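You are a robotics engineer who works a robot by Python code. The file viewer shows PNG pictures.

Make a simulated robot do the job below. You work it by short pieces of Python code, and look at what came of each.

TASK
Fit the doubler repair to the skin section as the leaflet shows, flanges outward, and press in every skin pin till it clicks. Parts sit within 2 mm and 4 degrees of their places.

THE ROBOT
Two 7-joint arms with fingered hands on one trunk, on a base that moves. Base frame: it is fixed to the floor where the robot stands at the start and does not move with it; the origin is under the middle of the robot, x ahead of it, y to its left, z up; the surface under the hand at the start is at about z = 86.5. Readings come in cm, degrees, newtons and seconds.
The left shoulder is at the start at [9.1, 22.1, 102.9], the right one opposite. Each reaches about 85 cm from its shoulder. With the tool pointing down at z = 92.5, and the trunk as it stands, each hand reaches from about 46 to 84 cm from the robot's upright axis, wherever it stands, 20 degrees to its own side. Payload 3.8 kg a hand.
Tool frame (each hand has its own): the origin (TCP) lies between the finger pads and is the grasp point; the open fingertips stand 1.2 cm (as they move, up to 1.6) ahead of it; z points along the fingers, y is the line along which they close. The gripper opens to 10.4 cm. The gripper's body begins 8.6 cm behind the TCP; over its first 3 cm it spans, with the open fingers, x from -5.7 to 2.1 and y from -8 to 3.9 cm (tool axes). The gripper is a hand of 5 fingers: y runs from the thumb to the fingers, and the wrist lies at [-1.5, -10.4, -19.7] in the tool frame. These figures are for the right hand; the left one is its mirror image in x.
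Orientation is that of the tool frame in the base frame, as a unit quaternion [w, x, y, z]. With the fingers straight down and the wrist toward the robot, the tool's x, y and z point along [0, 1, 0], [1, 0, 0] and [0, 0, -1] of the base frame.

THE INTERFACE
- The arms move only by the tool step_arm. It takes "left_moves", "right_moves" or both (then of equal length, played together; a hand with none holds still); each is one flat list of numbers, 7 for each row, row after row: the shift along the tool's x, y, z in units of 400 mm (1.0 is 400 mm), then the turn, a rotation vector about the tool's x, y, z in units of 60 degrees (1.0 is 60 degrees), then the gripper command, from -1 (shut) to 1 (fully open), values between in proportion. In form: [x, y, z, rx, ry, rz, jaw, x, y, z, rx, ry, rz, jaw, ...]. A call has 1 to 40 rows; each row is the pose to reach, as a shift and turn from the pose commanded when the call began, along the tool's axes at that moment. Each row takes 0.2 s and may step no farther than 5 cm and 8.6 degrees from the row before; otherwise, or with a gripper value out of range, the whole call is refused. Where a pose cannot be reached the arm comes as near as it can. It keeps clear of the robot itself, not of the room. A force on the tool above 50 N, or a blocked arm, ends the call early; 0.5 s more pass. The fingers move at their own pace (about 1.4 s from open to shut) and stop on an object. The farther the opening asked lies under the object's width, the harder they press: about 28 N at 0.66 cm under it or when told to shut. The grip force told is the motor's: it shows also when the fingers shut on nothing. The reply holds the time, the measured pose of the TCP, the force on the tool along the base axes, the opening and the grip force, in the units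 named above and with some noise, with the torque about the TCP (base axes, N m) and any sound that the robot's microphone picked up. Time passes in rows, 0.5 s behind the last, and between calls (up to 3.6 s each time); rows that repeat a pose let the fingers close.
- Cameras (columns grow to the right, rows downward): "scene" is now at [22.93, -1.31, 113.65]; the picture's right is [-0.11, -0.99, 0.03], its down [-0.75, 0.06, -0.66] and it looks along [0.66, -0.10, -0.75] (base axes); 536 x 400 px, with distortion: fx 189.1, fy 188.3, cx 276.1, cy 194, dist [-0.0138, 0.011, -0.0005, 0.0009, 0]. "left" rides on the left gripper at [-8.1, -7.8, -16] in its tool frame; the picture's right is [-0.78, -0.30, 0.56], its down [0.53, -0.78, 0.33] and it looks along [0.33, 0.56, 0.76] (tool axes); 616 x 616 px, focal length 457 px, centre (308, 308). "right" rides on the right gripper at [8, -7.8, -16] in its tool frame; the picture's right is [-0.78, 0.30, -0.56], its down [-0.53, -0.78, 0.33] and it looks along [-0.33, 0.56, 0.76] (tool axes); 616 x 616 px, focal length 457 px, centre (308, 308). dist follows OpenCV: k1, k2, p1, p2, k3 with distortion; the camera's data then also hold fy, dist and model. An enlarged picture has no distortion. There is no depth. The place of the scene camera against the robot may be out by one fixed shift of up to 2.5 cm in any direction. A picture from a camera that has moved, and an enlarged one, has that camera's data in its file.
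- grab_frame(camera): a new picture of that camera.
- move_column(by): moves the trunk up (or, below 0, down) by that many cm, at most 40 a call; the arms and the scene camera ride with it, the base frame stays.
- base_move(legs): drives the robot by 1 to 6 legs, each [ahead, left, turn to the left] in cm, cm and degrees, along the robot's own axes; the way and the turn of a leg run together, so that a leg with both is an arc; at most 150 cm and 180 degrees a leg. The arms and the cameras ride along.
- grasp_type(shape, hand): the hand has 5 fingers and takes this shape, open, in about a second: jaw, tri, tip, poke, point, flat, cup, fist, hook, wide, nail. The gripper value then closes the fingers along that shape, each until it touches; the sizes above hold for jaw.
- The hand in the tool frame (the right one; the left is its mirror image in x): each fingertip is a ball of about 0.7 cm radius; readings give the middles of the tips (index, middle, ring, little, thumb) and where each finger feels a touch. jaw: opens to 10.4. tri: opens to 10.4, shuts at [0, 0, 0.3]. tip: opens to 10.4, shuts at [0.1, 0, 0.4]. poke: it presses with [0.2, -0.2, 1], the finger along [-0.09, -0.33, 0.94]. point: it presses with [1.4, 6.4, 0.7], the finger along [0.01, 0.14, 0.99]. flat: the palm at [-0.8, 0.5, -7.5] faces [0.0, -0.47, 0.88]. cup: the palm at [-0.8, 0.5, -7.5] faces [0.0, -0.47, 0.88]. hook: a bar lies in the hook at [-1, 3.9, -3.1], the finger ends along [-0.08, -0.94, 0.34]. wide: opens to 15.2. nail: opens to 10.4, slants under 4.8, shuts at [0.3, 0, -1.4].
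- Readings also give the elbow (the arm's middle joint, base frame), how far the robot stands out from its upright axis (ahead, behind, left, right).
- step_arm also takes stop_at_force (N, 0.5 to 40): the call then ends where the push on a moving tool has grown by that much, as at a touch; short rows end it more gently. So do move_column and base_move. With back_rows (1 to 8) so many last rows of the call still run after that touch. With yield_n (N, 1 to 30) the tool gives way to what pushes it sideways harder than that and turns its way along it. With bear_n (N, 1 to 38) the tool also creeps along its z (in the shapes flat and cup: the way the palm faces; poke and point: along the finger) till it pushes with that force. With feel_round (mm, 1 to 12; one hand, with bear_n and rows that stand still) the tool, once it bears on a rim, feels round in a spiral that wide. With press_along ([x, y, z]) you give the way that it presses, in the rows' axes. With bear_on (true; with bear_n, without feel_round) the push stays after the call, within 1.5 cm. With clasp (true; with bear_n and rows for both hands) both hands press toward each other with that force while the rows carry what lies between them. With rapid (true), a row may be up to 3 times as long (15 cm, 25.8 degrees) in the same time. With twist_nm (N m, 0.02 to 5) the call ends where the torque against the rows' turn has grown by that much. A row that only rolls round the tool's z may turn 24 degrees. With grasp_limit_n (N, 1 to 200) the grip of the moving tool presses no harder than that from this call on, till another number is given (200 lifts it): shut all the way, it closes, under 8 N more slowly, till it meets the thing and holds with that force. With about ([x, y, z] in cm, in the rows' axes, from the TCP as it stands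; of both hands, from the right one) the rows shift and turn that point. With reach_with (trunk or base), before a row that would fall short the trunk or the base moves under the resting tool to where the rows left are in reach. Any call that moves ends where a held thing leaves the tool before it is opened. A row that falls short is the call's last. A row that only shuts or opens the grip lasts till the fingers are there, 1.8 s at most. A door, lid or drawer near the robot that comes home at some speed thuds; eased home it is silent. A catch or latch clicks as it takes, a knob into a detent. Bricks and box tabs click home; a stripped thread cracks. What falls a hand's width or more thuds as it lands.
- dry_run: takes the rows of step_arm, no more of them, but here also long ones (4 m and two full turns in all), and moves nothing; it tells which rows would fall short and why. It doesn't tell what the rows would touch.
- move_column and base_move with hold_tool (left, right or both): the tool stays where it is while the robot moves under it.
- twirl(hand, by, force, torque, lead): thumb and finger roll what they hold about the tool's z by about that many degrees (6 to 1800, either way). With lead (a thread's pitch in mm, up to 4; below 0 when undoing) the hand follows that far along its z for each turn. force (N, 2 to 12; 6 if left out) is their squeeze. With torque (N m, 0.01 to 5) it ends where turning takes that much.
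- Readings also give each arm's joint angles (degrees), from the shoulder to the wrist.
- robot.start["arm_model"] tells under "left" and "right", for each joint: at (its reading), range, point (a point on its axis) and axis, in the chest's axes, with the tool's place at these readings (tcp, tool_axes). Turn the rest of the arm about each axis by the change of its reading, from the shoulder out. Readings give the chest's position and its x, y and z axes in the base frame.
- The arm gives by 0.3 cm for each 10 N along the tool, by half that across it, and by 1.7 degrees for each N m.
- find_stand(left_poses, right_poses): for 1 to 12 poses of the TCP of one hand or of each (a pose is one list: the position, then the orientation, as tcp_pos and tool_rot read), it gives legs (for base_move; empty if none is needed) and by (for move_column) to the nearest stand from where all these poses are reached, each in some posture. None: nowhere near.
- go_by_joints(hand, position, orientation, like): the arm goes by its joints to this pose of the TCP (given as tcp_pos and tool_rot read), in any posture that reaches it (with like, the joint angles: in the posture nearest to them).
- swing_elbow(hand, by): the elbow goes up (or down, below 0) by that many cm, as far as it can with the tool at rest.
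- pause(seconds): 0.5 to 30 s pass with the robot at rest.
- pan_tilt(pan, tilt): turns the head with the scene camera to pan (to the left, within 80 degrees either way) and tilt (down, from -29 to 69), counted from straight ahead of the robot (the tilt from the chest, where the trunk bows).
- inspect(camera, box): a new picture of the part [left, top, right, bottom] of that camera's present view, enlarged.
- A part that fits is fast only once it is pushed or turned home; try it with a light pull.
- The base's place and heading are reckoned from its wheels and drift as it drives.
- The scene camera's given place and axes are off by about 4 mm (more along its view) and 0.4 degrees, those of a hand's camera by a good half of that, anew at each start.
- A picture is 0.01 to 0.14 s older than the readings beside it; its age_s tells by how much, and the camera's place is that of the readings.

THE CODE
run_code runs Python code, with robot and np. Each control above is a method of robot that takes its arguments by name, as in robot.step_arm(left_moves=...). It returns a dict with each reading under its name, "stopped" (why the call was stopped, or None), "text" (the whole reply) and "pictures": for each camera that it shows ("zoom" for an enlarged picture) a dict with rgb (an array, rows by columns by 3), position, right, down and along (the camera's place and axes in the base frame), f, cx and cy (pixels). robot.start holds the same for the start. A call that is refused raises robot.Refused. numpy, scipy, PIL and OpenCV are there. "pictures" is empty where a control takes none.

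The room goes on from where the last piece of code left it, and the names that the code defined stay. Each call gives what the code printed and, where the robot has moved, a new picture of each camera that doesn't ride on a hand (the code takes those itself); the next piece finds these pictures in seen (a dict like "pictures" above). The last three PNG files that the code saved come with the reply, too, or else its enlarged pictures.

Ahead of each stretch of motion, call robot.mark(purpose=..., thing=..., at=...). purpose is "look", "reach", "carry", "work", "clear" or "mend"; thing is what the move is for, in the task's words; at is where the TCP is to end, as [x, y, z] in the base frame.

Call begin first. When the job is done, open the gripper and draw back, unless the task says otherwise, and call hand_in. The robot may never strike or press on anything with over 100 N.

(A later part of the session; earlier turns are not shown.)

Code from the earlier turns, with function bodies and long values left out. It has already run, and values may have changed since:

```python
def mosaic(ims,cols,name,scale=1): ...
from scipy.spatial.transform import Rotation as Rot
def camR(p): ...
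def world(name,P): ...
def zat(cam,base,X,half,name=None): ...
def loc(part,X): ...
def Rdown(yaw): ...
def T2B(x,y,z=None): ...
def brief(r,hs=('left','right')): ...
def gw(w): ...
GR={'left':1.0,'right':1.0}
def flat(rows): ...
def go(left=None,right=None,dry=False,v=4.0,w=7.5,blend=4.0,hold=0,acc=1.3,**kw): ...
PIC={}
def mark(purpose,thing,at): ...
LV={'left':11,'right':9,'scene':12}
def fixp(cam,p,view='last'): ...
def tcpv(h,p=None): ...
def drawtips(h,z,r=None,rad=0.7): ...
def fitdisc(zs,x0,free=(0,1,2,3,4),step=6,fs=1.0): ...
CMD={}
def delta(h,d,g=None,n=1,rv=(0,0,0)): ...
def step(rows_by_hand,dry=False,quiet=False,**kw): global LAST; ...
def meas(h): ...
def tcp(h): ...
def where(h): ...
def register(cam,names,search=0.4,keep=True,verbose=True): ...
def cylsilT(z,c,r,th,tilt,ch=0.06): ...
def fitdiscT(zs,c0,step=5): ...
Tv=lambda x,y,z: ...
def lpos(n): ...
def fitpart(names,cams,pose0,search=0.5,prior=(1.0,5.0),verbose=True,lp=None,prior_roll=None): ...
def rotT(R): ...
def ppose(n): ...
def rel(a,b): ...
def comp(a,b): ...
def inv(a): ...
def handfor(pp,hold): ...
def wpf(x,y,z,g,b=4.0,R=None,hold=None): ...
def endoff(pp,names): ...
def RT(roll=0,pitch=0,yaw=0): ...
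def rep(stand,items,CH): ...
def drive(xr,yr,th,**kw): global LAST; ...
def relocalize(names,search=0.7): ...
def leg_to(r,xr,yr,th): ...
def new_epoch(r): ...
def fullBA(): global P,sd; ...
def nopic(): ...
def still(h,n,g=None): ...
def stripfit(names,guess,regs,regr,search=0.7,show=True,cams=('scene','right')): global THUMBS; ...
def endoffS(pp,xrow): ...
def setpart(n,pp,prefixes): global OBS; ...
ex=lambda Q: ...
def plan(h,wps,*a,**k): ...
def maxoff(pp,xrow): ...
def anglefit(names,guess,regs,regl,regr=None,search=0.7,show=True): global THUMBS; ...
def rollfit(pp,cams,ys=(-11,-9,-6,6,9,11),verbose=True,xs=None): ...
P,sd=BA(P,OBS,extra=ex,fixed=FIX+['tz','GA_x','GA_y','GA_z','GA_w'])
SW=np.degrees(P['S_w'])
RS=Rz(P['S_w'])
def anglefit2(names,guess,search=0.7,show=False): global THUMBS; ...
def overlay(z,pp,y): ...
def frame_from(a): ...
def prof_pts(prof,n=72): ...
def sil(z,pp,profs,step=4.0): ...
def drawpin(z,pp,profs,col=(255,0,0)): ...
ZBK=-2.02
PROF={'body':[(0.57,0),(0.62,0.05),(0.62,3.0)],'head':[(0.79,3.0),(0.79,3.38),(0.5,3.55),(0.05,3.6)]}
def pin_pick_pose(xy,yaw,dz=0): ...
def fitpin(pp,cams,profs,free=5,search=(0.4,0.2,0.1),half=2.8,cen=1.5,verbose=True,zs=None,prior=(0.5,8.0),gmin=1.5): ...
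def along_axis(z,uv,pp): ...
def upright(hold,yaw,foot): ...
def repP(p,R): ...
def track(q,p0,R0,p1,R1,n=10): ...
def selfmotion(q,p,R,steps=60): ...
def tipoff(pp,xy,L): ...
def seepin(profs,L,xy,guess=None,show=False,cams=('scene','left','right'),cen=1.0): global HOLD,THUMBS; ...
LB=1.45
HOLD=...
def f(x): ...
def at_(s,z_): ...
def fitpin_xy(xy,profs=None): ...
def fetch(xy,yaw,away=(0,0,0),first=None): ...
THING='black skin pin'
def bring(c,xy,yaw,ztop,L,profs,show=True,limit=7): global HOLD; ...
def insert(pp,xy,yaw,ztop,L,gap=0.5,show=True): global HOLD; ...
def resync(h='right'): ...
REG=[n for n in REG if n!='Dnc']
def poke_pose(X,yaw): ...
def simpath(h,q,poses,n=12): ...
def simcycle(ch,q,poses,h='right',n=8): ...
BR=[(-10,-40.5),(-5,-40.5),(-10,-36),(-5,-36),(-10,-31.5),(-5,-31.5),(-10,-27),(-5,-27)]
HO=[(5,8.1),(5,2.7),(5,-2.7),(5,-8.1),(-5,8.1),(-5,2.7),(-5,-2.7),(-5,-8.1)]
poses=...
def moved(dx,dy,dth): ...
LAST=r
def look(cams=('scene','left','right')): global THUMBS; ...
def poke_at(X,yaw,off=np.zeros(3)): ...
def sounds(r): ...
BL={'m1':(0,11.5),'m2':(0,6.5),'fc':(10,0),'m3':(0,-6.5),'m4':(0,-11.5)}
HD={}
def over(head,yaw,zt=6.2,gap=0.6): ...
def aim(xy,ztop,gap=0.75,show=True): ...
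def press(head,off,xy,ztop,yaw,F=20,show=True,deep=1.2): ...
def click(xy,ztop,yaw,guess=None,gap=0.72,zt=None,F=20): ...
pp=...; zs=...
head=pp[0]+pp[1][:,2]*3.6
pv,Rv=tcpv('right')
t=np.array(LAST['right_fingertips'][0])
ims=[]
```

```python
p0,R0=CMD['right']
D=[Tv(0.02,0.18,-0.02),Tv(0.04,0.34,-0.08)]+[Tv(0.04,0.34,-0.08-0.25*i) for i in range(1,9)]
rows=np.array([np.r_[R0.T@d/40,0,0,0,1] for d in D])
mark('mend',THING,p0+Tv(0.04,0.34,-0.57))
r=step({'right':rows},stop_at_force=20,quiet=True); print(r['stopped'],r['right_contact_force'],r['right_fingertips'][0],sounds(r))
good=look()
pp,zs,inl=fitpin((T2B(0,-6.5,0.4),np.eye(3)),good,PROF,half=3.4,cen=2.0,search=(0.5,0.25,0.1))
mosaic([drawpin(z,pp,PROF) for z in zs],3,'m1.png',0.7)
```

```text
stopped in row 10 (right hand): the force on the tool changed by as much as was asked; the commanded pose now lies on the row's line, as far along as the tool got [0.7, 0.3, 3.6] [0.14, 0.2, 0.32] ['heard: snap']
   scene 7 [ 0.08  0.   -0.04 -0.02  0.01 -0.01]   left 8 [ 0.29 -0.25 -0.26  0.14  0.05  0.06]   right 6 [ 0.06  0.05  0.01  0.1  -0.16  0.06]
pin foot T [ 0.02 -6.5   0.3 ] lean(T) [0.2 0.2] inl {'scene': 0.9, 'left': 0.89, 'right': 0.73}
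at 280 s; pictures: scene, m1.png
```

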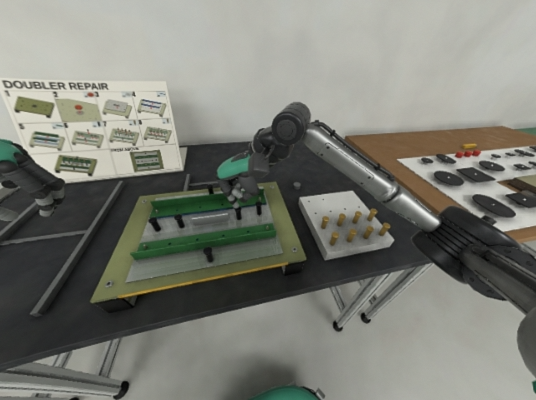

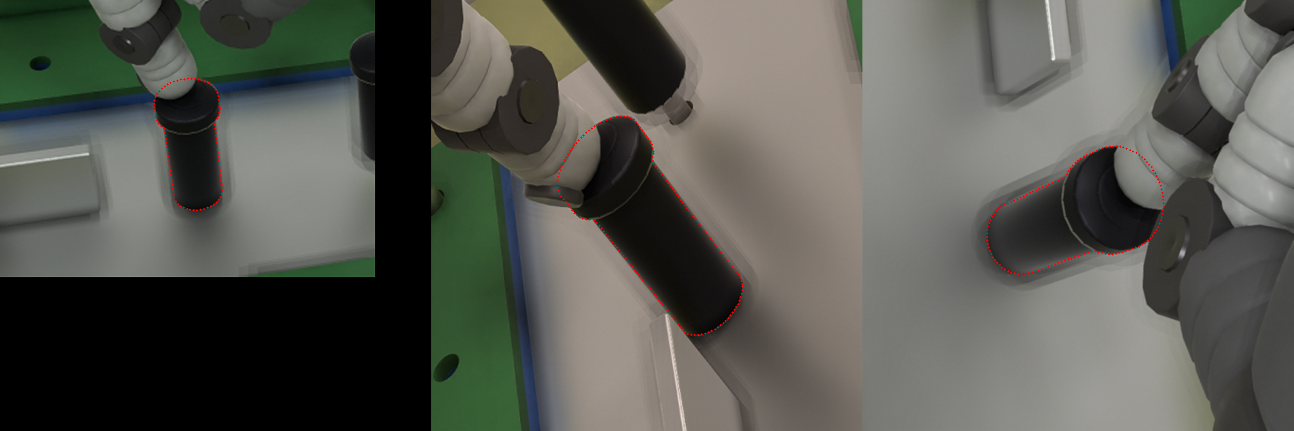

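```python
def press(head,off,xy,ztop,yaw,F=20,show=True,deep=1.8):
    p0,R0=CMD['right']; seat=T2B(*xy,ztop+3.6); mid=seat+[0,0,(head-seat)[2]*0.6]
    W=[p0]+[poke_at(X,yaw,off)[0] for X in (head+[0,0,0.3],head-[0,0,0.05],mid,seat-[0,0,deep])]
    if p0[2]<W[1][2]+0.1: W[1][2]=p0[2]-0.1
    R=Rdown(SW+yaw); rv=np.degrees(Rot.from_matrix(R0.T@R).as_rotvec())/60
    W=np.array(W); s=np.r_[0,np.cumsum(np.linalg.norm(np.diff(W,axis=0),axis=1))]
    ss=list(np.linspace(0,s[1],int(np.ceil(s[1]/0.45))+1)[1:]); ss+=list(np.linspace(s[1],s[-1],int(np.ceil((s[-1]-s[1])/0.27))+1)[1:])
    rows=np.array([np.r_[R0.T@(np.array([np.interp(t,s,W[:,k]) for k in range(3)])-p0)/40,rv,1] for t in ss])
    mark('work',THING,poke_at(seat,yaw,off)[0])
    r=step({'right':rows},stop_at_force=F,quiet=True); print('press',xy,len(rows),r['stopped'] and r['stopped'][:60],r['right_contact_force'],'tip',r['right_fingertips'][0],sounds(r))
    if not r['stopped']: CMD['right']=(W[-1],R)
    good=look()
    pp,zs,inl=fitpin((T2B(*xy,ztop+0.1),np.eye(3)),good,PROF,half=3.4,cen=2.0,search=(0.5,0.25,0.1))
    if show: mosaic([drawpin(z,pp,PROF) for z in zs],3,'m1.png',0.7)
    return r,pp
r,pp=click(BL['m4'],0.3,60)
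```

```text
over None [0.3, -0.2, 0.6] tip [0.13, 0.06, 0.32] q [58.6, 46.3, -37.7, 112.1, 75.1, -81.6, -6.5] []
   scene 8 [ 0.02  0.01  0.   -0.01 -0.01 -0.  ]   left 8 [ 0.33 -0.24 -0.17  0.05 -0.05  0.06]   right 7 [ 0.02  0.02  0.05  0.12 -0.04 -0.11]
pin foot T [  0.03 -11.46   1.04] lean(T) [1.  1.3] inl {'scene': 0.94, 'left': 1.0, 'right': 0.59}
head [  0.09 -11.38   4.64] ball by cam [  0.08 -11.59   5.92] ball by cmd [  0.09 -11.57   6.1 ] ['scene', 'left', 'right']
press (0, -11.5) 13 stopped in row 12 (right hand): the force on the tool change [0.6, -1.0, 4.1] tip [0.13, 0.06, 0.32] ['heard: snap']
   scene 8 [ 0.09  0.01 -0.04 -0.03  0.01 -0.  ]   left 8 [ 0.44 -0.18 -0.24  0.1  -0.    0.05]   right 7 [ 0.07  0.14  0.02  0.11 -0.13  0.03]
pin foot T [  0.   -11.49   0.31] lean(T) [0.8 0.4] inl {'scene': 0.87, 'left': 0.94, 'right': 0.74}
at 284 s; pictures: scene, m1.png
```

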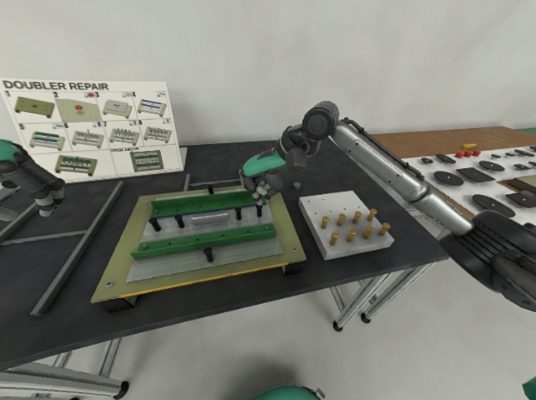

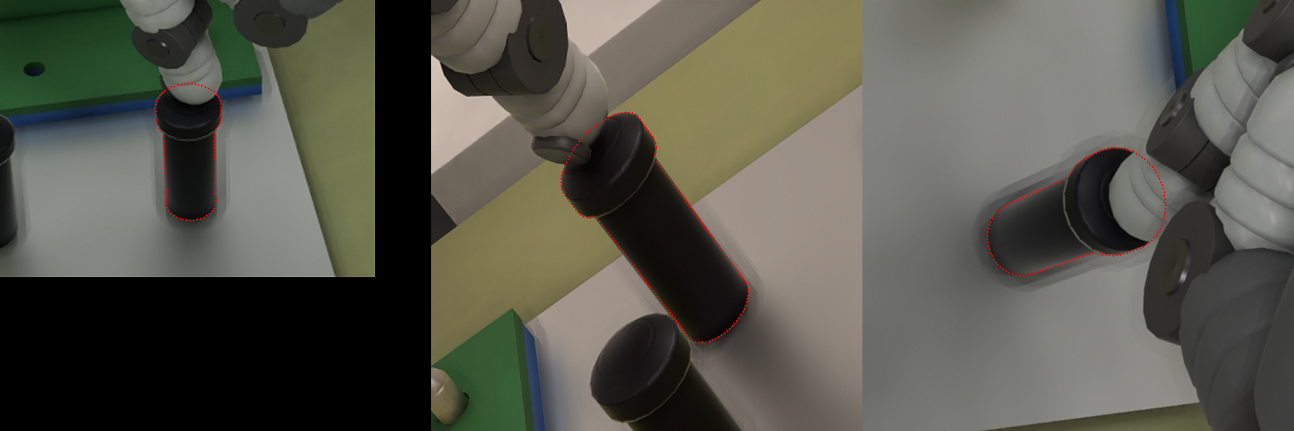

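```python
ch=(np.array(LAST['chest position']),np.array(LAST['chest axes']).T); q0=np.array(LAST['right_joint angles'])
for cand in [(0,0,-11),(0,0,-13),(0,0,-15)]:
    o,dm=simcycle(moved(*cand),q0,poses); print(cand,dm,o[:,7].max()); print(o[[1,4,7,13,25,28,43,46]].round(0))
    print(simcycle(moved(*cand),np.array(LAST['left_joint angles']),[CMD['left']],h='left')[0].round(0))
print(leg_to(LAST,-50,-3,-8))
```

```text
(0, 0, -11) 8.00187710405622 0.012953127877945832
[[ 23.  82. -15. 107. 111. -67. -53.   0. 110.]
 [ 79.  -4. -58.  62.  72. -74. -26.   0. 106.]
 [ 42.  68. -26.  97. 101. -77. -51.   0. 105.]
 [ 32.  81. -24. 114. 107. -64. -45.   0. 109.]
 [ 36.  76. -28. 118. 100. -65. -35.   0. 107.]
 [ 74.   8. -64.  96.  62. -76.   6.   0. 103.]
 [ 53.  62. -43. 111.  91. -69. -29.   0. 104.]
 [ 69.  35. -56. 111.  76. -75.  -6.   0. 102.]]
[[117.  86. -97. 103. 123. -78. -52.   0. 115.]]
(0, 0, -13) 8.423641928066488 0.008015074927039184
[[ 30.  75. -18. 106. 105. -73. -51.   0. 107.]
 [ 80.  -7. -59.  59.  73. -74. -28.   0. 106.]
 [ 46.  64. -29.  95.  99. -79. -51.   0. 104.]
 [ 37.  75. -27. 112. 103. -69. -43.   0. 107.]
 [ 41.  71. -31. 117.  97. -68. -35.   0. 106.]
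 [ 75.   6. -66.  94.  63. -75.   5.   0. 103.]
 [ 56.  59. -45. 109.  90. -70. -29.   0. 104.]
 [ 70.  33. -58. 109.  76. -75.  -7.   0. 103.]]
[[118.  89. -96. 104. 122. -79. -51.   0. 114.]]
(0, 0, -15) 8.927504573017877 0.010270683646676515
[[ 36.  70. -22. 104. 102. -76. -50.   0. 105.]
 [ 81. -10. -59.  56.  73. -74. -30.   0. 107.]
 [ 50.  60. -31.  93.  97. -81. -51.   0. 103.]
 [ 41.  70. -29. 110. 100. -72. -43.   0. 105.]
 [ 44.  67. -34. 115.  95. -70. -35.   0. 105.]
 [ 76.   4. -67.  92.  64. -74.   4.   0. 103.]
 [ 59.  56. -47. 108.  90. -71. -30.   0. 104.]
 [ 72.  30. -60. 108.  76. -75.  -8.   0. 103.]]
[[118.  93. -96. 106. 121. -80. -51.   0. 114.]]
[-0.3, 0.3, -12.6]
at 284 s; pictures: none, as the robot has not moved
```

```python
THING='brass skin pin'
p,R=CMD['right']; top=np.r_[(p+Tv(0,-1.5,0))[:2],P['S_z']+8.5]
mark('reach',THING,pin_pick_pose((-10,-40.5),60)[0])
r=go(right=[(top,R,1)],v=2.5,quiet=True); print(r['stopped'],r['right_contact_force'])
r=robot.base_move(legs=[[0,0,-14]],hold_tool='left'); LAST=r; new_epoch(r); brief(r)
for h in ('left','right'): CMD[h]=meas(h); LV[h]=None
LV['scene']=None
r=robot.grasp_type(shape='tri',hand='right'); LAST=r; GR['right']=1.0
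relocalize(REG)
print(loc('S',CMD['right'][0]),loc('S',CMD['left'][0]))
good=look()
```

```text
None [-0.1, -1.0, -0.2]
t 288.1 stopped: None | robot [-7.55, -33.69, -0.7] chest [-6.44, -33.64, 114.4] 8.7
  left [34.61, 2.32, 101.87] [-0.002, 0.979, 0.202, 0.001] F [0.9, -0.2, 0.0] T [0.01, -0.01, 0.0] w 2.49 gf 0.0 
    q [114.9, 91.9, -93.0, 105.6, 121.7, -79.5, -51.3] elb [0.03, 17.49, 114.04] 
    tips [[-0.93, 2.04, 0.4], [0.82, 2.01, 0.43], [2.51, -0.73, -5.54], [3.58, -0.86, -6.11], [0.0, -2.12, 0.23]]
  right [41.56, -47.94, 98.3] [-0.001, 0.301, 0.954, -0.007] F [0.4, -0.2, 0.2] T [0.01, 0.03, -0.01] w 0.0 gf 0.2 
    q [60.2, 47.5, -35.6, 111.9, 77.6, -84.0, -7.1] elb [15.14, -76.3, 102.64] 
    tips [[0.17, 0.17, 0.31], [-0.93, -0.4, -4.67], [-2.5, -0.72, -5.48], [-3.7, -0.9, -6.14], [0.59, -0.32, -4.12]]
reloc n 8 rms 0.0063 [np.float64(0.14), np.float64(0.37), np.float64(-0.19)]
[ -3.65 -25.13   8.42] [-2.6  25.82 11.98]
   scene 8 [ 0.02  0.   -0.01 -0.01 -0.   -0.  ]   left 8 [ 0.14 -0.29 -0.17  0.1   0.02  0.03]   right 5 [ 0.07  0.12 -0.15  0.03 -0.07 -0.04]
at 289 s; pictures: scene, 4464_zoom.png, 4465_zoom.png, 4466_zoom.png
```

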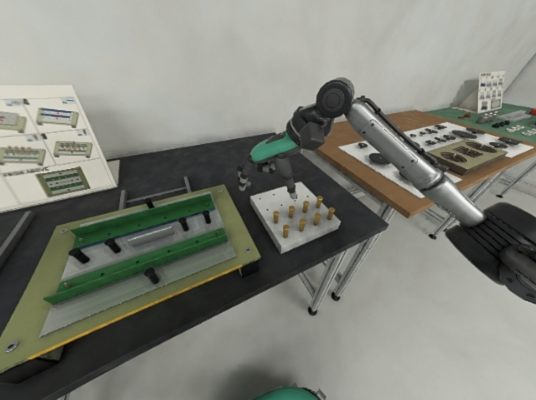

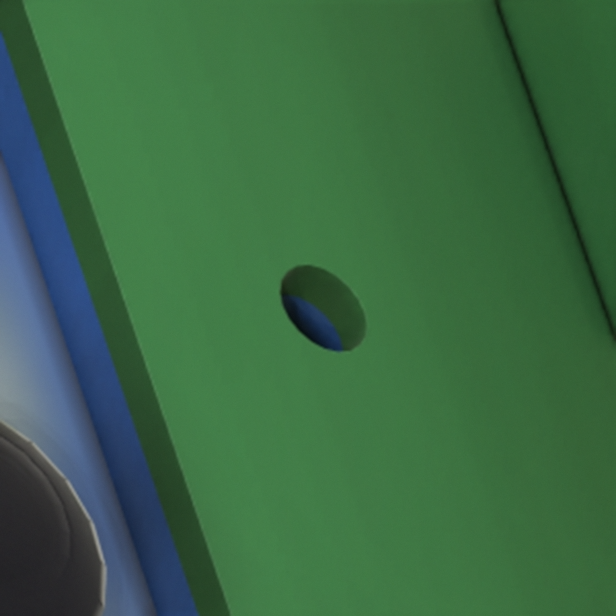

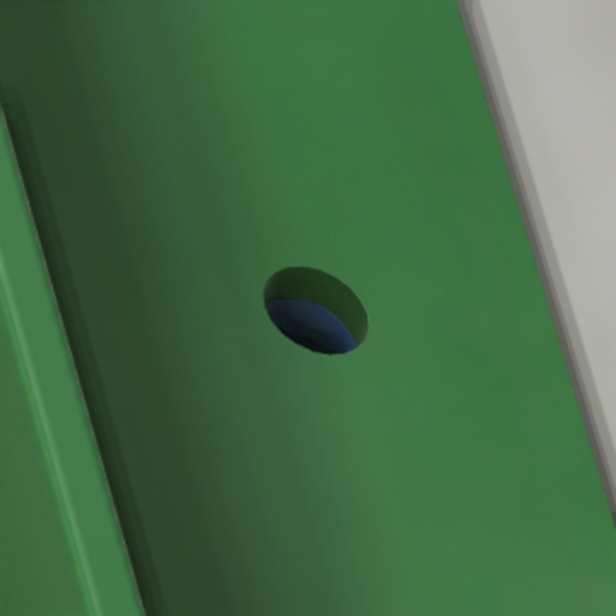

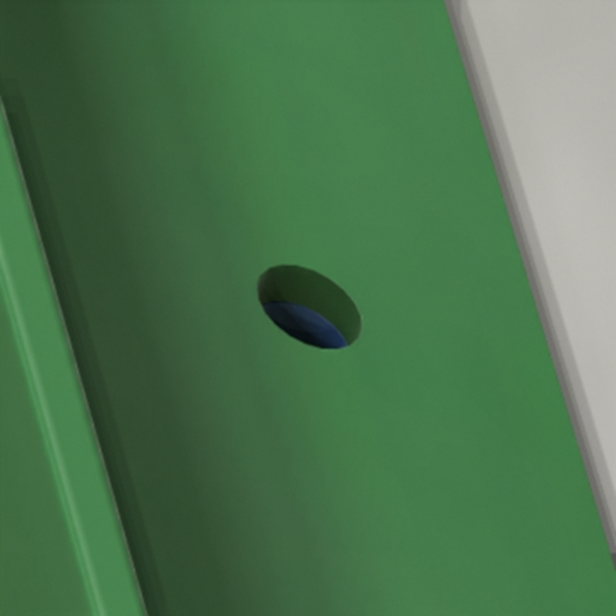

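```python
ims=[]
for b in BR:
    pp,zs,inl=fitpin((T2B(*b,ZBK),np.eye(3)),['scene'],PROF,half=2.5,cen=1.8,prior=(0.25,0.3),verbose=False)
    z=zs[0]; cc=pp[0]+[0,0,1.8]; d=cc-z['position']; cc=z['position']+d*((P['S_z']+ZBK+1.8)-z['position'][2])/d[2]
    print(b,loc('S',cc).round(2),inl); ims.append(drawpin(z,pp,PROF))
mosaic(ims,4,'m1.png',0.65)
```

```text
(-10, -40.5) [-10.04 -40.4   -0.22] {'scene': 0.93}
(-5, -40.5) [ -4.98 -40.49  -0.22] {'scene': 0.86}
(-10, -36) [-10.07 -35.91  -0.22] {'scene': 0.93}
(-5, -36) [ -5.09 -35.9   -0.22] {'scene': 0.92}
(-10, -31.5) [-10.05 -31.42  -0.22] {'scene': 0.92}
(-5, -31.5) [ -5.08 -31.43  -0.22] {'scene': 0.95}
(-10, -27) [-10.05 -26.95  -0.22] {'scene': 0.89}
(-5, -27) [ -5.05 -26.96  -0.22] {'scene': 0.94}
at 289 s; pictures: m1.png
```

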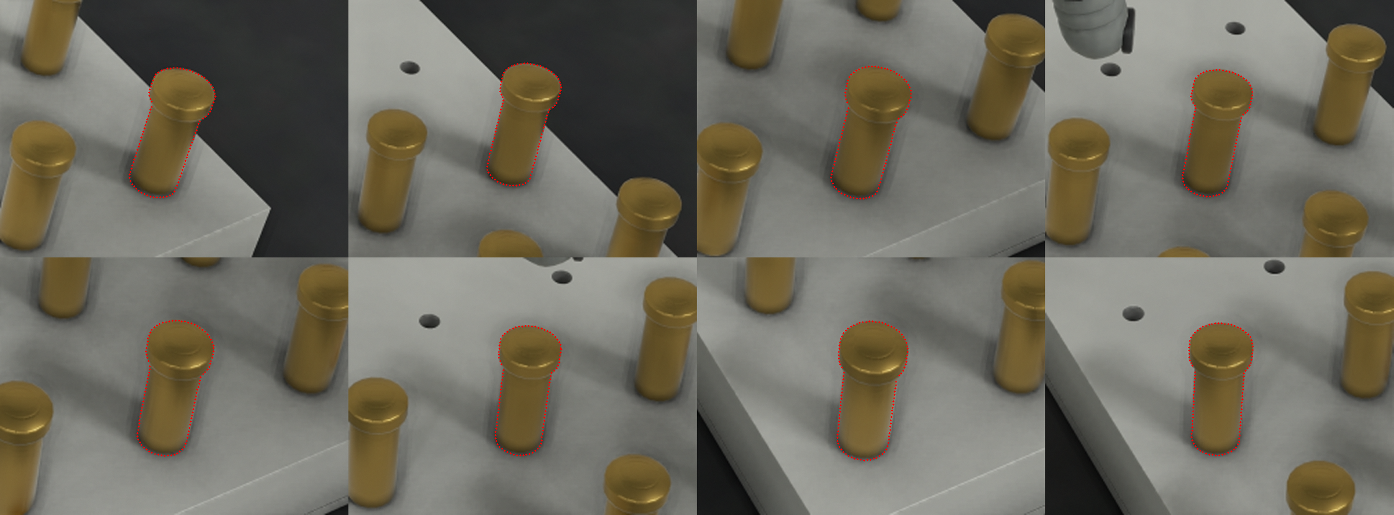

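```python
def fetch_hi(xy,yaw):
    """from free air (after a change of shape) to a pin of the block"""
    p,R=CMD['right']; tp,Rp=pin_pick_pose(xy,yaw); GR['right']=gw(2.7)
    rows=plan('right',[(np.r_[tp[:2],P['S_z']+6.5],Rp,gw(2.7),2.5),(tp,Rp,gw(2.5))],v=3.2,acc=1.0); rows=np.vstack([rows,rows[-1:]])
    print(len(rows),[round(float(loc('S',p+R@x[:3]*40)[2]),1) for x in rows])
    d=robot.dry_run(right_moves=flat(rows)); assert d['text'].startswith('every row'),d['text']
    mark('reach',THING,tp)
    r=step({'right':rows},quiet=True); print('fetch',xy,r['stopped'],r['right_contact_force'],'w',r['right_gripper_width'],'q',r['right_joint angles'],'elbow z',r['right_elbow'][2],r.get('right_touch'))
    assert not r['stopped']
    c,inl,z,pp=fitpin_xy(xy); print('   pin in tool',c.round(2),'inl',inl)
    return c,inl,z,pp
c,inl,z,pp=fetch_hi(BR[0],60)
mosaic([drawpin(z,pp,PROF)],1,'m1.png',0.7)
```

```text
12 [8.4, 8.2, 7.9, 7.6, 7.2, 6.9, 5.9, 3.7, 2.0, 1.0, 0.6, 0.6]
fetch (-10, -40.5) None [-0.4, -0.6, 0.4] w 2.4 q [31.2, 70.6, -17.6, 105.5, 101.8, -75.6, -49.7] elbow z 105.29 None
   pin in tool [0.02 0.22 0.28] inl 0.87
at 292 s; pictures: scene, m1.png
```

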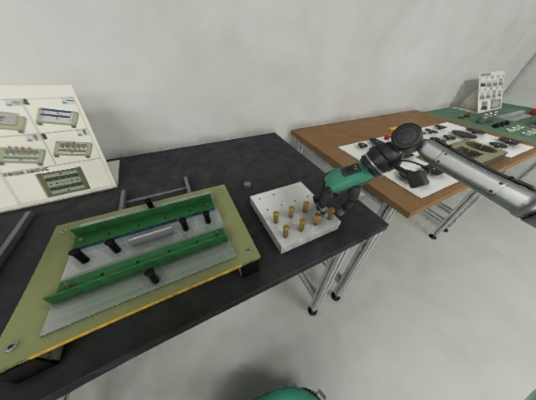

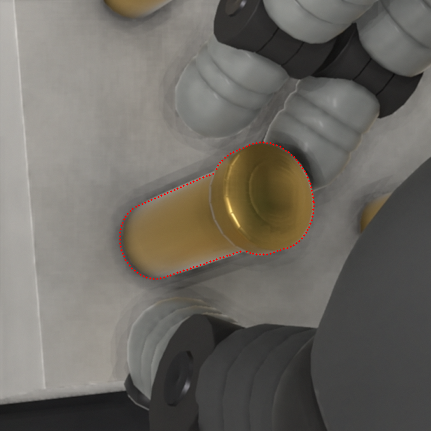

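```python
pp,inl=bring(c,HO[0],72,1.0,2.4,PROF)
```

```text
grip None w 0.22 gf 5.2 F [-0.9, -0.4, 0.4] [[0.43, 0.41, 0.6], [-0.37, 0.55, 0.36], None, None, [-0.18, -0.52, 0.31]]
bring (5, 8.1) None [0.0, 0.5, -0.1] q [90.4, -4.3, -71.9, 59.2, 86.7, -67.0, -22.3] elbow z 110.51 [[0.59, 0.35, 0.55], [-0.7, 0.53, 0.38], None, None, [-0.01, -0.57, 0.34]]
pin foot T [5.15 7.98 4.14] lean(T) [0.8 0.9] inl {'scene': 0.57, 'left': 0.5, 'right': 0.61}
   tip off [ 0.12 -0.16  1.74]
at 299 s; pictures: scene, m1.png
```

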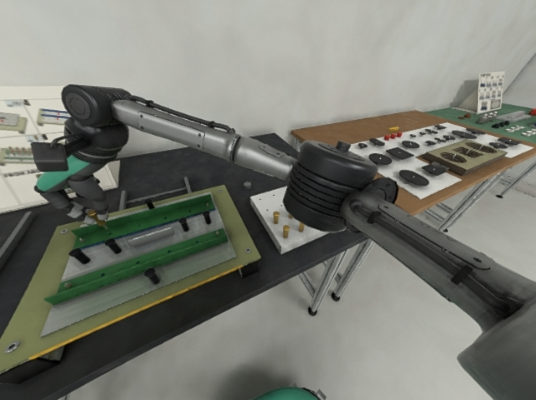

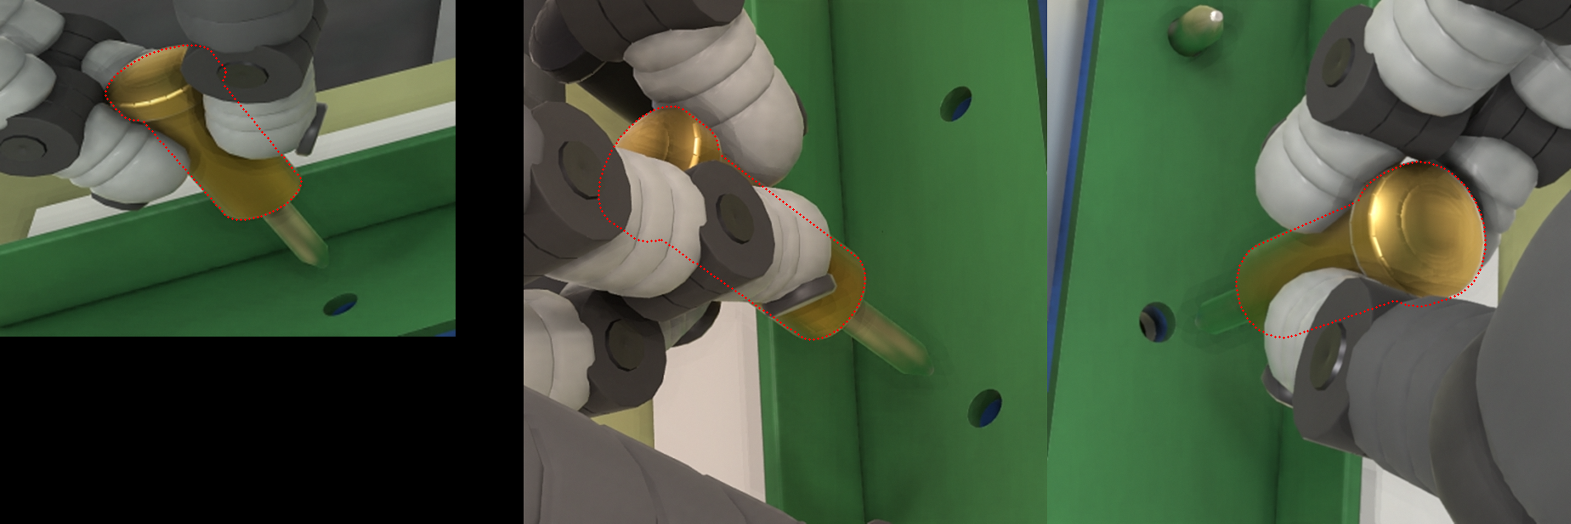

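```python
pp,zs,inl=fitpin(pp,['scene','left','right'],PROF,half=3.2,cen=1.0)
for z,uv in zip(zs,[(326/.85,266/.85),((935-523.6)/.85,375/.85),((1197-1047.2)/.85,325/.85)]): print(z['cam'],along_axis(z,uv,pp))
LR=2.15; PR=dict(PROF); PR['tip']=[(0.08,-LR),(0.25,-LR+0.45),(0.25,0)]
ims=[]
for cam in ['scene','left','right']:
    X=pp[0]-pp[1][:,2]*1.3; bf=fixp(cam,PIC[cam]); d=(camR(bf).T@(X-bf['position']))[2]
    z=zat(cam,PIC[cam],X,int(bf['f']*1.8/d)+1); ims.append(drawpin(z,pp,PR))
mosaic(ims,3,'m1.png',0.85)
```

```text
pin foot T [5.16 7.99 4.13] lean(T) [1.4 0.5] inl {'scene': 0.53, 'left': 0.51, 'right': 0.5}
scene (np.float64(-2.0211034713861946), np.float64(0.3013095979664736))
left (np.float64(-2.02431730887379), np.float64(0.06947555317647862))
right (np.float64(-1.9769661293570326), np.float64(0.2744361534333885))
at 299 s; pictures: m1.png
```

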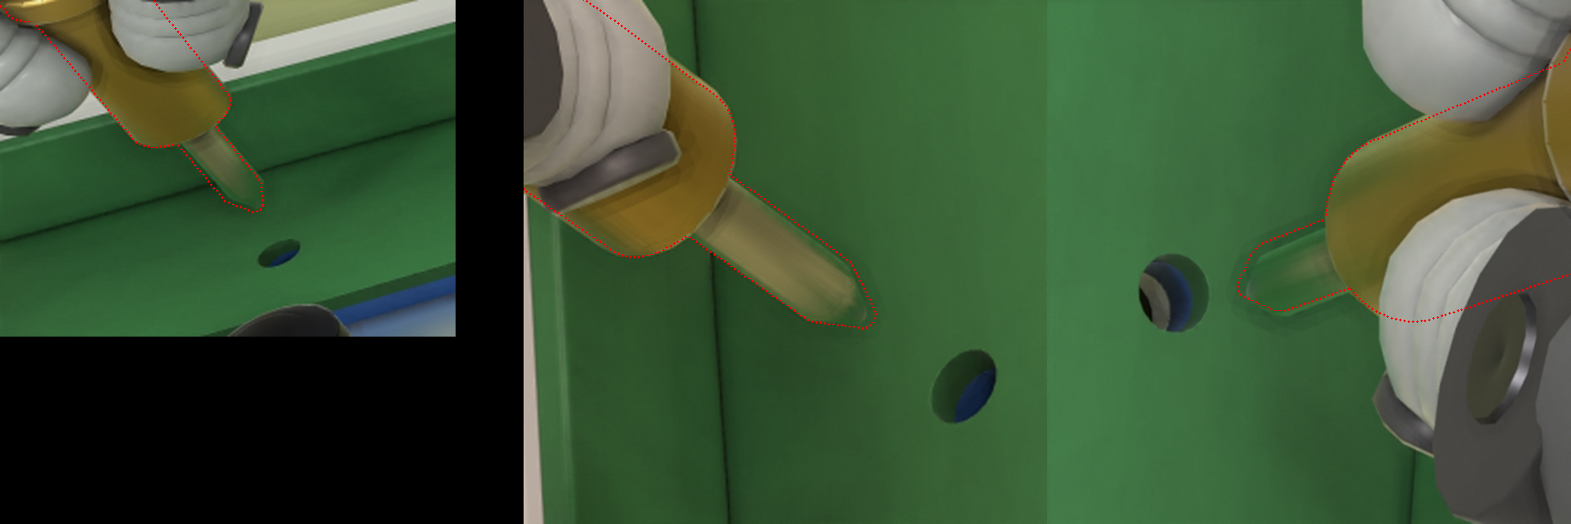

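```python
PR['tip']=[(0.07,-LR),(0.235,-LR+0.45),(0.235,0)]
print({n:loc('S',holepos(n,P)[0]).round(1) if 'holepos' in globals() else None for n in REG})
pp,zs,inl=fitpin(pp,['scene','left','right'],PR,half=3.2,cen=0.8,search=(0.2,0.1)); print(tipoff(pp,HO[0],LR))
HN={(5,8.1):'GA1',(5,2.7):'GA2',(5,-2.7):'GA3',(5,-8.1):'GA4',(-5,8.1):'GB4',(-5,2.7):'GB3',(-5,-2.7):'GB2',(-5,-8.1):'GB1'}
pp,inl=insert(pp,HO[0],72,1.0,LR)
```

```text
{'GA1': None, 'GA2': None, 'GA3': None, 'GA4': None, 'GB1': None, 'GB2': None, 'GB3': None, 'GB4': None}
pin foot T [5.17 7.97 4.13] lean(T) [0.5 1.1] inl {'scene': 0.65, 'left': 0.59, 'right': 0.57}
[ 0.15 -0.17  1.98]
insert stopped in row 8 (right hand): the force on the tool changed by as much as was asked; the commanded pose now lies on the row's line, as far along as the tool got [-0.3, 1.0, -2.5] [[0.33, 0.45, 0.4], [-0.59, 0.64, 0.4], None, None, [-0.08, -0.39, 0.35]]
pin foot T [4.97 8.11 2.04] lean(T) [ 4.1 -1.1] inl {'scene': 0.52, 'left': 0.46}
   tip off [-0.03  0.01  2.04]
at 301 s; pictures: scene, m1.png
```

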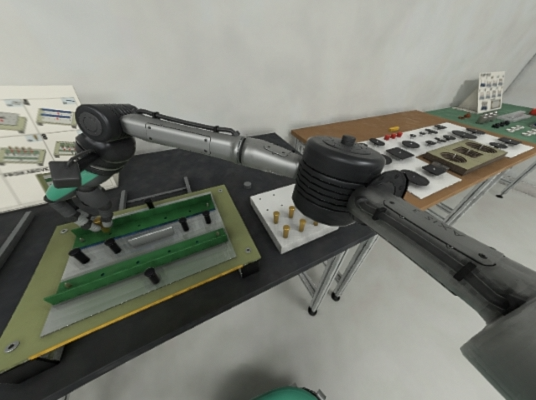

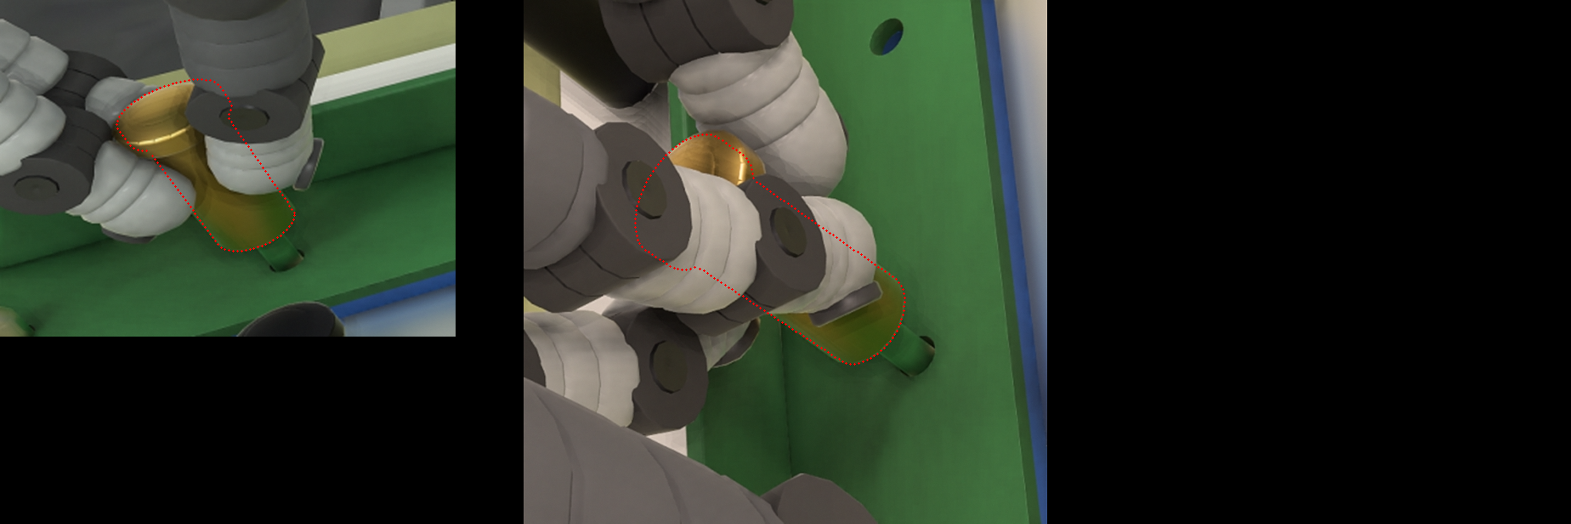

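```python
pp,zs,inl=fitpin((T2B(5,8.1,2.04),np.eye(3)),['scene','left','right'],PROF,half=3.2,cen=1.6,search=(0.2,0.1))
mosaic([drawpin(z,pp,PROF) for z in zs],3,'m1.png',0.85)
print(LAST['right_contact_force'],LAST['right_ft_torque'])
```

```text
pin foot T [5.   8.1  2.06] lean(T) [ 0.8 -0.2] inl {'scene': 0.59, 'left': 0.51, 'right': 0.61}
[-0.3, 1.0, -2.5] [-0.03, -0.03, 0.02]
at 301 s; pictures: m1.png
```

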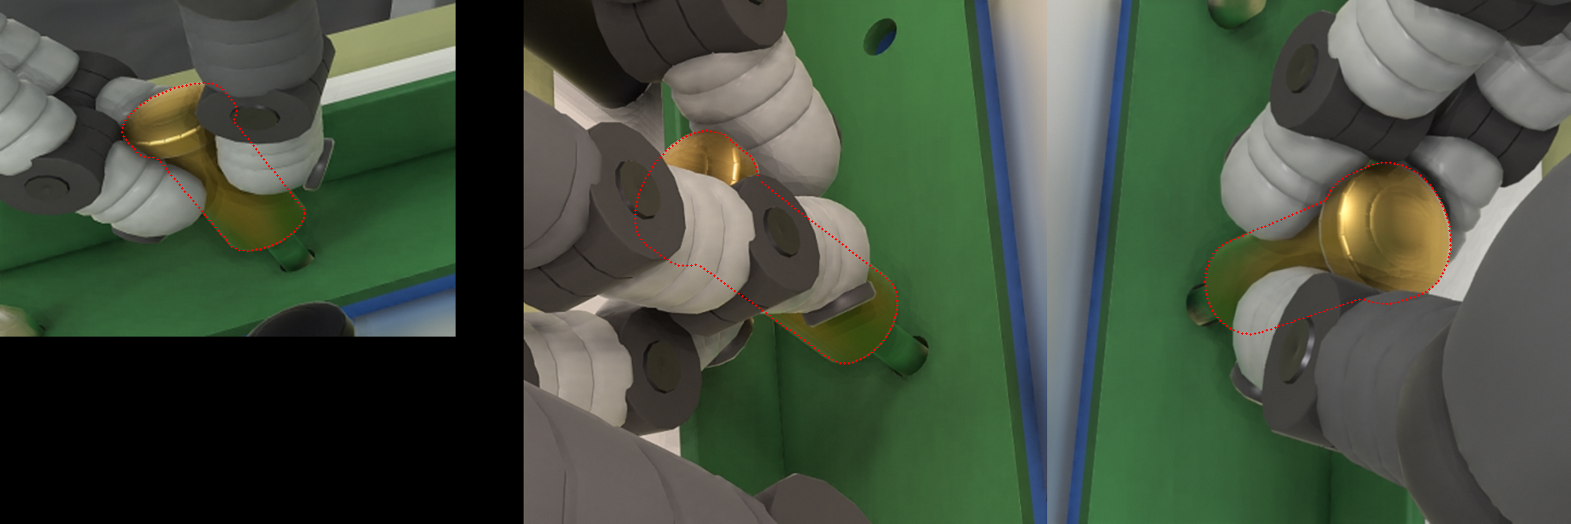

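```python
def hname(xy): return min(['GA%d'%i for i in range(1,5)]+['GB%d'%i for i in range(1,5)],key=lambda n:np.linalg.norm(loc('S',world(n,P))[:2]-xy))
print({o:(hname(o),loc('S',world(hname(o),P)).round(2)) for o in HO})
REG=[n for n in REG if n!=hname(HO[0])]
def fetch(xy,yaw,away=(0,0,0),first=None):
    """let go (if first), rise, travel to a pin of the block and stand round it"""
    p,R=CMD['right']; tp,Rp=pin_pick_pose(xy,yaw); g=gw(2.7)
    zt=max(P['S_z']+8.0,p[2]+4.3)
    wr=[(np.r_[(p+Tv(*away))[:2],zt],R,max(GR['right'],gw(2.4)),1.8),(np.r_[tp[:2],P['S_z']+6.5],Rp,g,2.5),(tp,Rp,gw(2.5))]
    if first is not None: GR['right']=first; wr[0]=(wr[0][0],R,first,1.8)
    rows=plan('right',wr,v=4.0,acc=1.2)
    if first is not None: rows=np.vstack([np.r_[0,0,0,0,0,0,first],rows])
    rows=np.vstack([rows,rows[-1:]])
    d=robot.dry_run(right_moves=flat(rows))
    assert d['text'].startswith('every row'),d['text']
    mark('reach',THING,tp)
    r=step({'right':rows},quiet=True); print('fetch',xy,r['stopped'],r['right_contact_force'],'q',r['right_joint angles'],'elbow z',r['right_elbow'][2],r.get('right_touch'),sounds(r))
    assert not r['stopped']
    c,inl,z,pp=fitpin_xy(xy); print('   pin in tool',c.round(2),'inl',inl)
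    return c,inl,z,pp
c,inl,z,pp=fetch(BR[1],60,first=gw(2.3))
im0=drawpin(z,pp,PROF)
good=look(('scene','left')); pp,zs,inl=fitpin((T2B(5,8.1,2.04),np.eye(3)),good,PROF,half=3.2,cen=1.6)
mosaic([im0]+[drawpin(z,pp,PROF) for z in zs],3,'m1.png',0.7)
```

```text
{(5, 8.1): ('GA1', array([4.99, 8.08, 1.  ])), (5, 2.7): ('GA2', array([4.98, 2.68, 1.  ])), (5, -2.7): ('GA3', array([ 4.98, -2.72,  1.  ])), (5, -8.1): ('GA4', array([ 4.97, -8.12,  1.  ])), (-5, 8.1): ('GB4', array([-4.98,  8.09,  1.  ])), (-5, 2.7): ('GB3', array([-4.98,  2.69,  1.  ])), (-5, -2.7): ('GB2', array([-4.98, -2.71,  1.  ])), (-5, -8.1): ('GB1', array([-4.98, -8.11,  1.  ]))}
fetch (-5, -40.5) None [0.1, -0.6, 0.9] q [82.1, 72.6, -75.9, 95.0, 114.4, -64.9, -54.9] elbow z 111.25 None []
   pin in tool [-0.16  0.12  0.15] inl 0.88
   scene 7 [ 0.01  0.   -0.   -0.01  0.    0.  ]   left 7 [ 0.12 -0.29 -0.16  0.1  -0.    0.04]
pin foot T [5.01 8.1  2.11] lean(T) [ 0.9 -0.6] inl {'scene': 0.82, 'left': 0.86}
at 306 s; pictures: scene, m1.png
```

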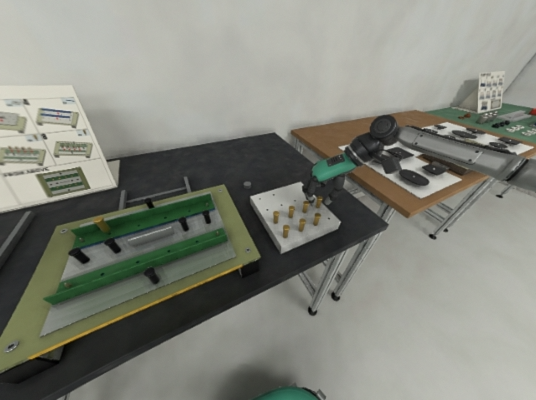

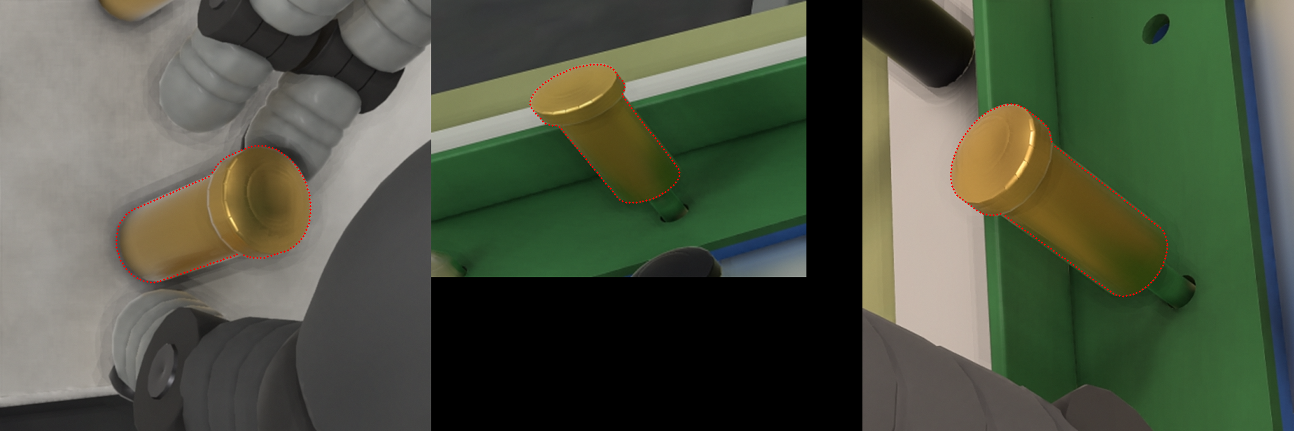

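```python
pp,inl=bring(c,HO[1],72,1.0,LR,PR)
```

```text
grip None w 0.68 gf 5.3 F [0.1, 0.9, 0.0] [[0.48, 0.62, 0.38], [-0.4, 0.52, 0.37], None, None, [-0.03, -0.55, 0.23]]
bring (5, 2.7) None [0.0, 0.1, 0.6] q [95.0, 6.8, -80.6, 68.3, 97.4, -62.6, -23.6] elbow z 112.93 [[0.45, 0.51, 0.42], [-0.47, 0.67, 0.45], None, None, [0.0, -0.56, 0.19]]
pin foot T [4.74 2.76 4.23] lean(T) [ 1.7 -0.6] inl {'scene': 0.7, 'left': 0.59, 'right': 0.72}
   tip off [-0.32  0.08  2.08]
at 313 s; pictures: scene, m1.png
```

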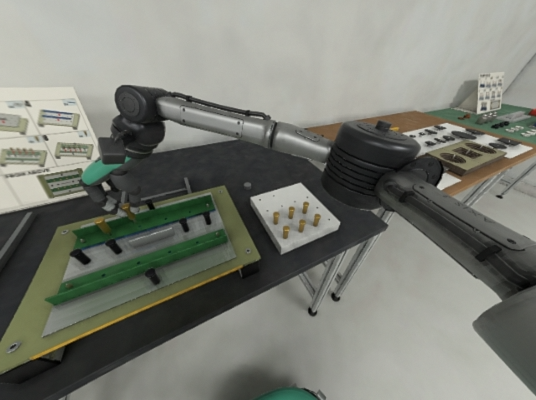

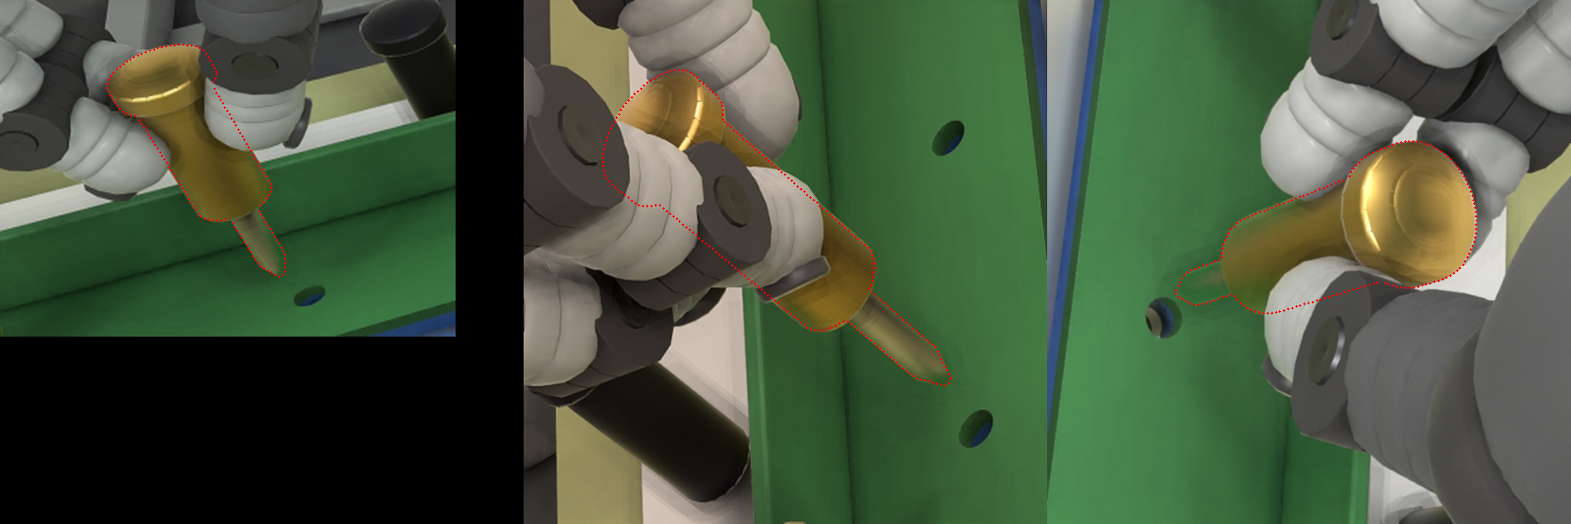

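```python
def insert2(pp,xy,yaw,ztop=1.0,L=LR,gap=0.6):
    global HOLD,REG
    REG=[n for n in REG if n!=hname(xy)]
    HOLD=rel(CMD['right'],pp)
    a=upright(HOLD,yaw,T2B(*xy,ztop+L+0.3)); b=upright(HOLD,yaw,T2B(*xy,ztop+gap))
    mark('carry',THING,b[0])
    r=go(right=[(a[0],a[1],-1,0),(b[0],b[1],-1)],v=0.4,w=2.0,hold=1,stop_at_force=4,quiet=True)
    print('insert',r['stopped'] and r['stopped'][:50],r['right_contact_force'],r.get('right_touch'),sounds(r))
    look(); g=comp(CMD['right'],HOLD); zf=loc('S',g[0])[2]
    pp,zs,inl=fitpin((T2B(*xy,zf),np.eye(3)),['scene','left','right'],PROF,half=3.2,cen=1.6,search=(0.35,0.2,0.1))
    mosaic([drawpin(z,pp,PROF) for z in zs],3,'m1.png',0.75)
    return pp,inl
pp,inl=insert2(pp,HO[1],72)
```

```text
insert stopped in row 8 (right hand): the force on the to [0.7, -0.2, -3.1] [[0.49, 0.58, 0.43], [-0.48, 0.6, 0.29], None, None, [0.05, -0.46, 0.21]] []
   scene 6 [ 0.04  0.01 -0.02 -0.01  0.01  0.01]   left 6 [ 0.16 -0.29 -0.19  0.08  0.01  0.04]   right 3 [ 0.06  0.06 -0.01  0.03  0.01  0.07]
pin foot T [5.01 2.72 2.04] lean(T) [1.6 0.6] inl {'scene': 0.67, 'left': 0.54, 'right': 0.71}
at 315 s; pictures: scene, m1.png
```

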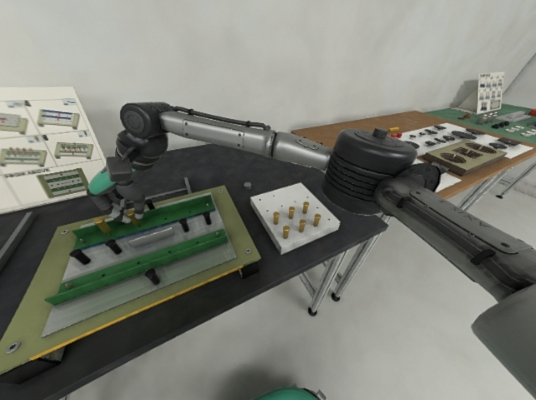

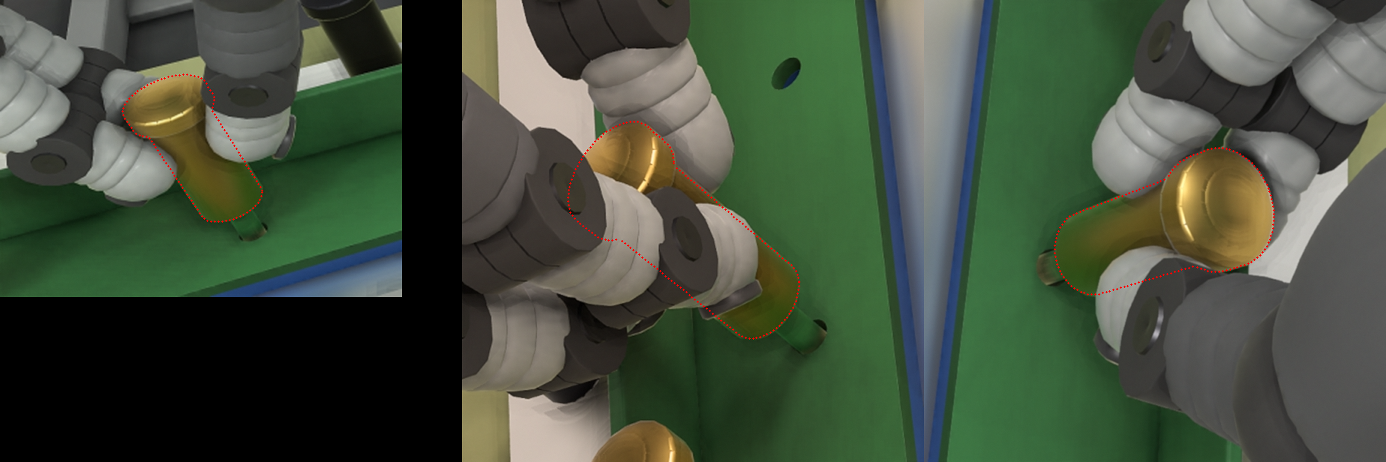

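```python
c,inl,z,pp=fetch(BR[2],60,first=gw(2.3))
mosaic([drawpin(z,pp,PROF)],1,'m1.png',0.6)
```

```text
fetch (-10, -36) None [0.0, 0.2, -0.6] q [76.4, 79.9, -72.3, 111.3, 110.7, -59.7, -46.2] elbow z 111.86 None []
   pin in tool [0.03 0.08 0.23] inl 0.91
at 320 s; pictures: scene, m1.png
```

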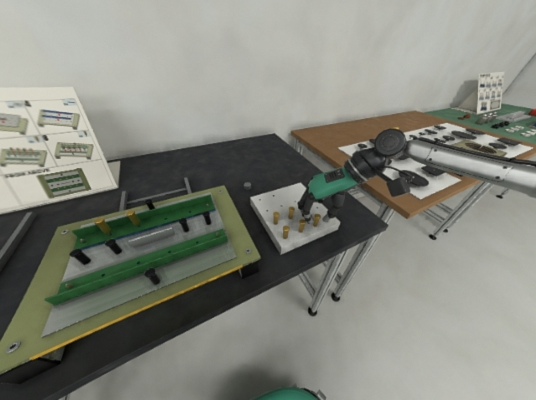

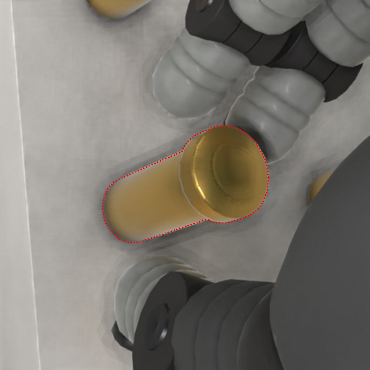

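```python
pp,inl=bring(c,HO[2],70,1.0,LR,PR)
```

```text
grip None w 0.4 gf 6.1 F [0.0, -0.5, 0.6] [[0.62, 0.46, 0.47], [-0.4, 0.38, 0.6], None, None, [0.1, -0.64, 0.31]]
bring (5, -2.7) None [0.2, -0.2, -0.6] q [93.3, 15.4, -78.6, 74.7, 96.3, -63.9, -23.4] elbow z 111.89 [[0.52, 0.46, 0.32], [-0.45, 0.38, 0.4], None, None, [0.11, -0.59, 0.33]]
pin foot T [ 4.82 -2.78  4.2 ] lean(T) [1.  1.8] inl {'scene': 0.75, 'left': 0.6, 'right': 0.73}
   tip off [-0.22 -0.14  2.05]
at 325 s; pictures: scene, m1.png
```

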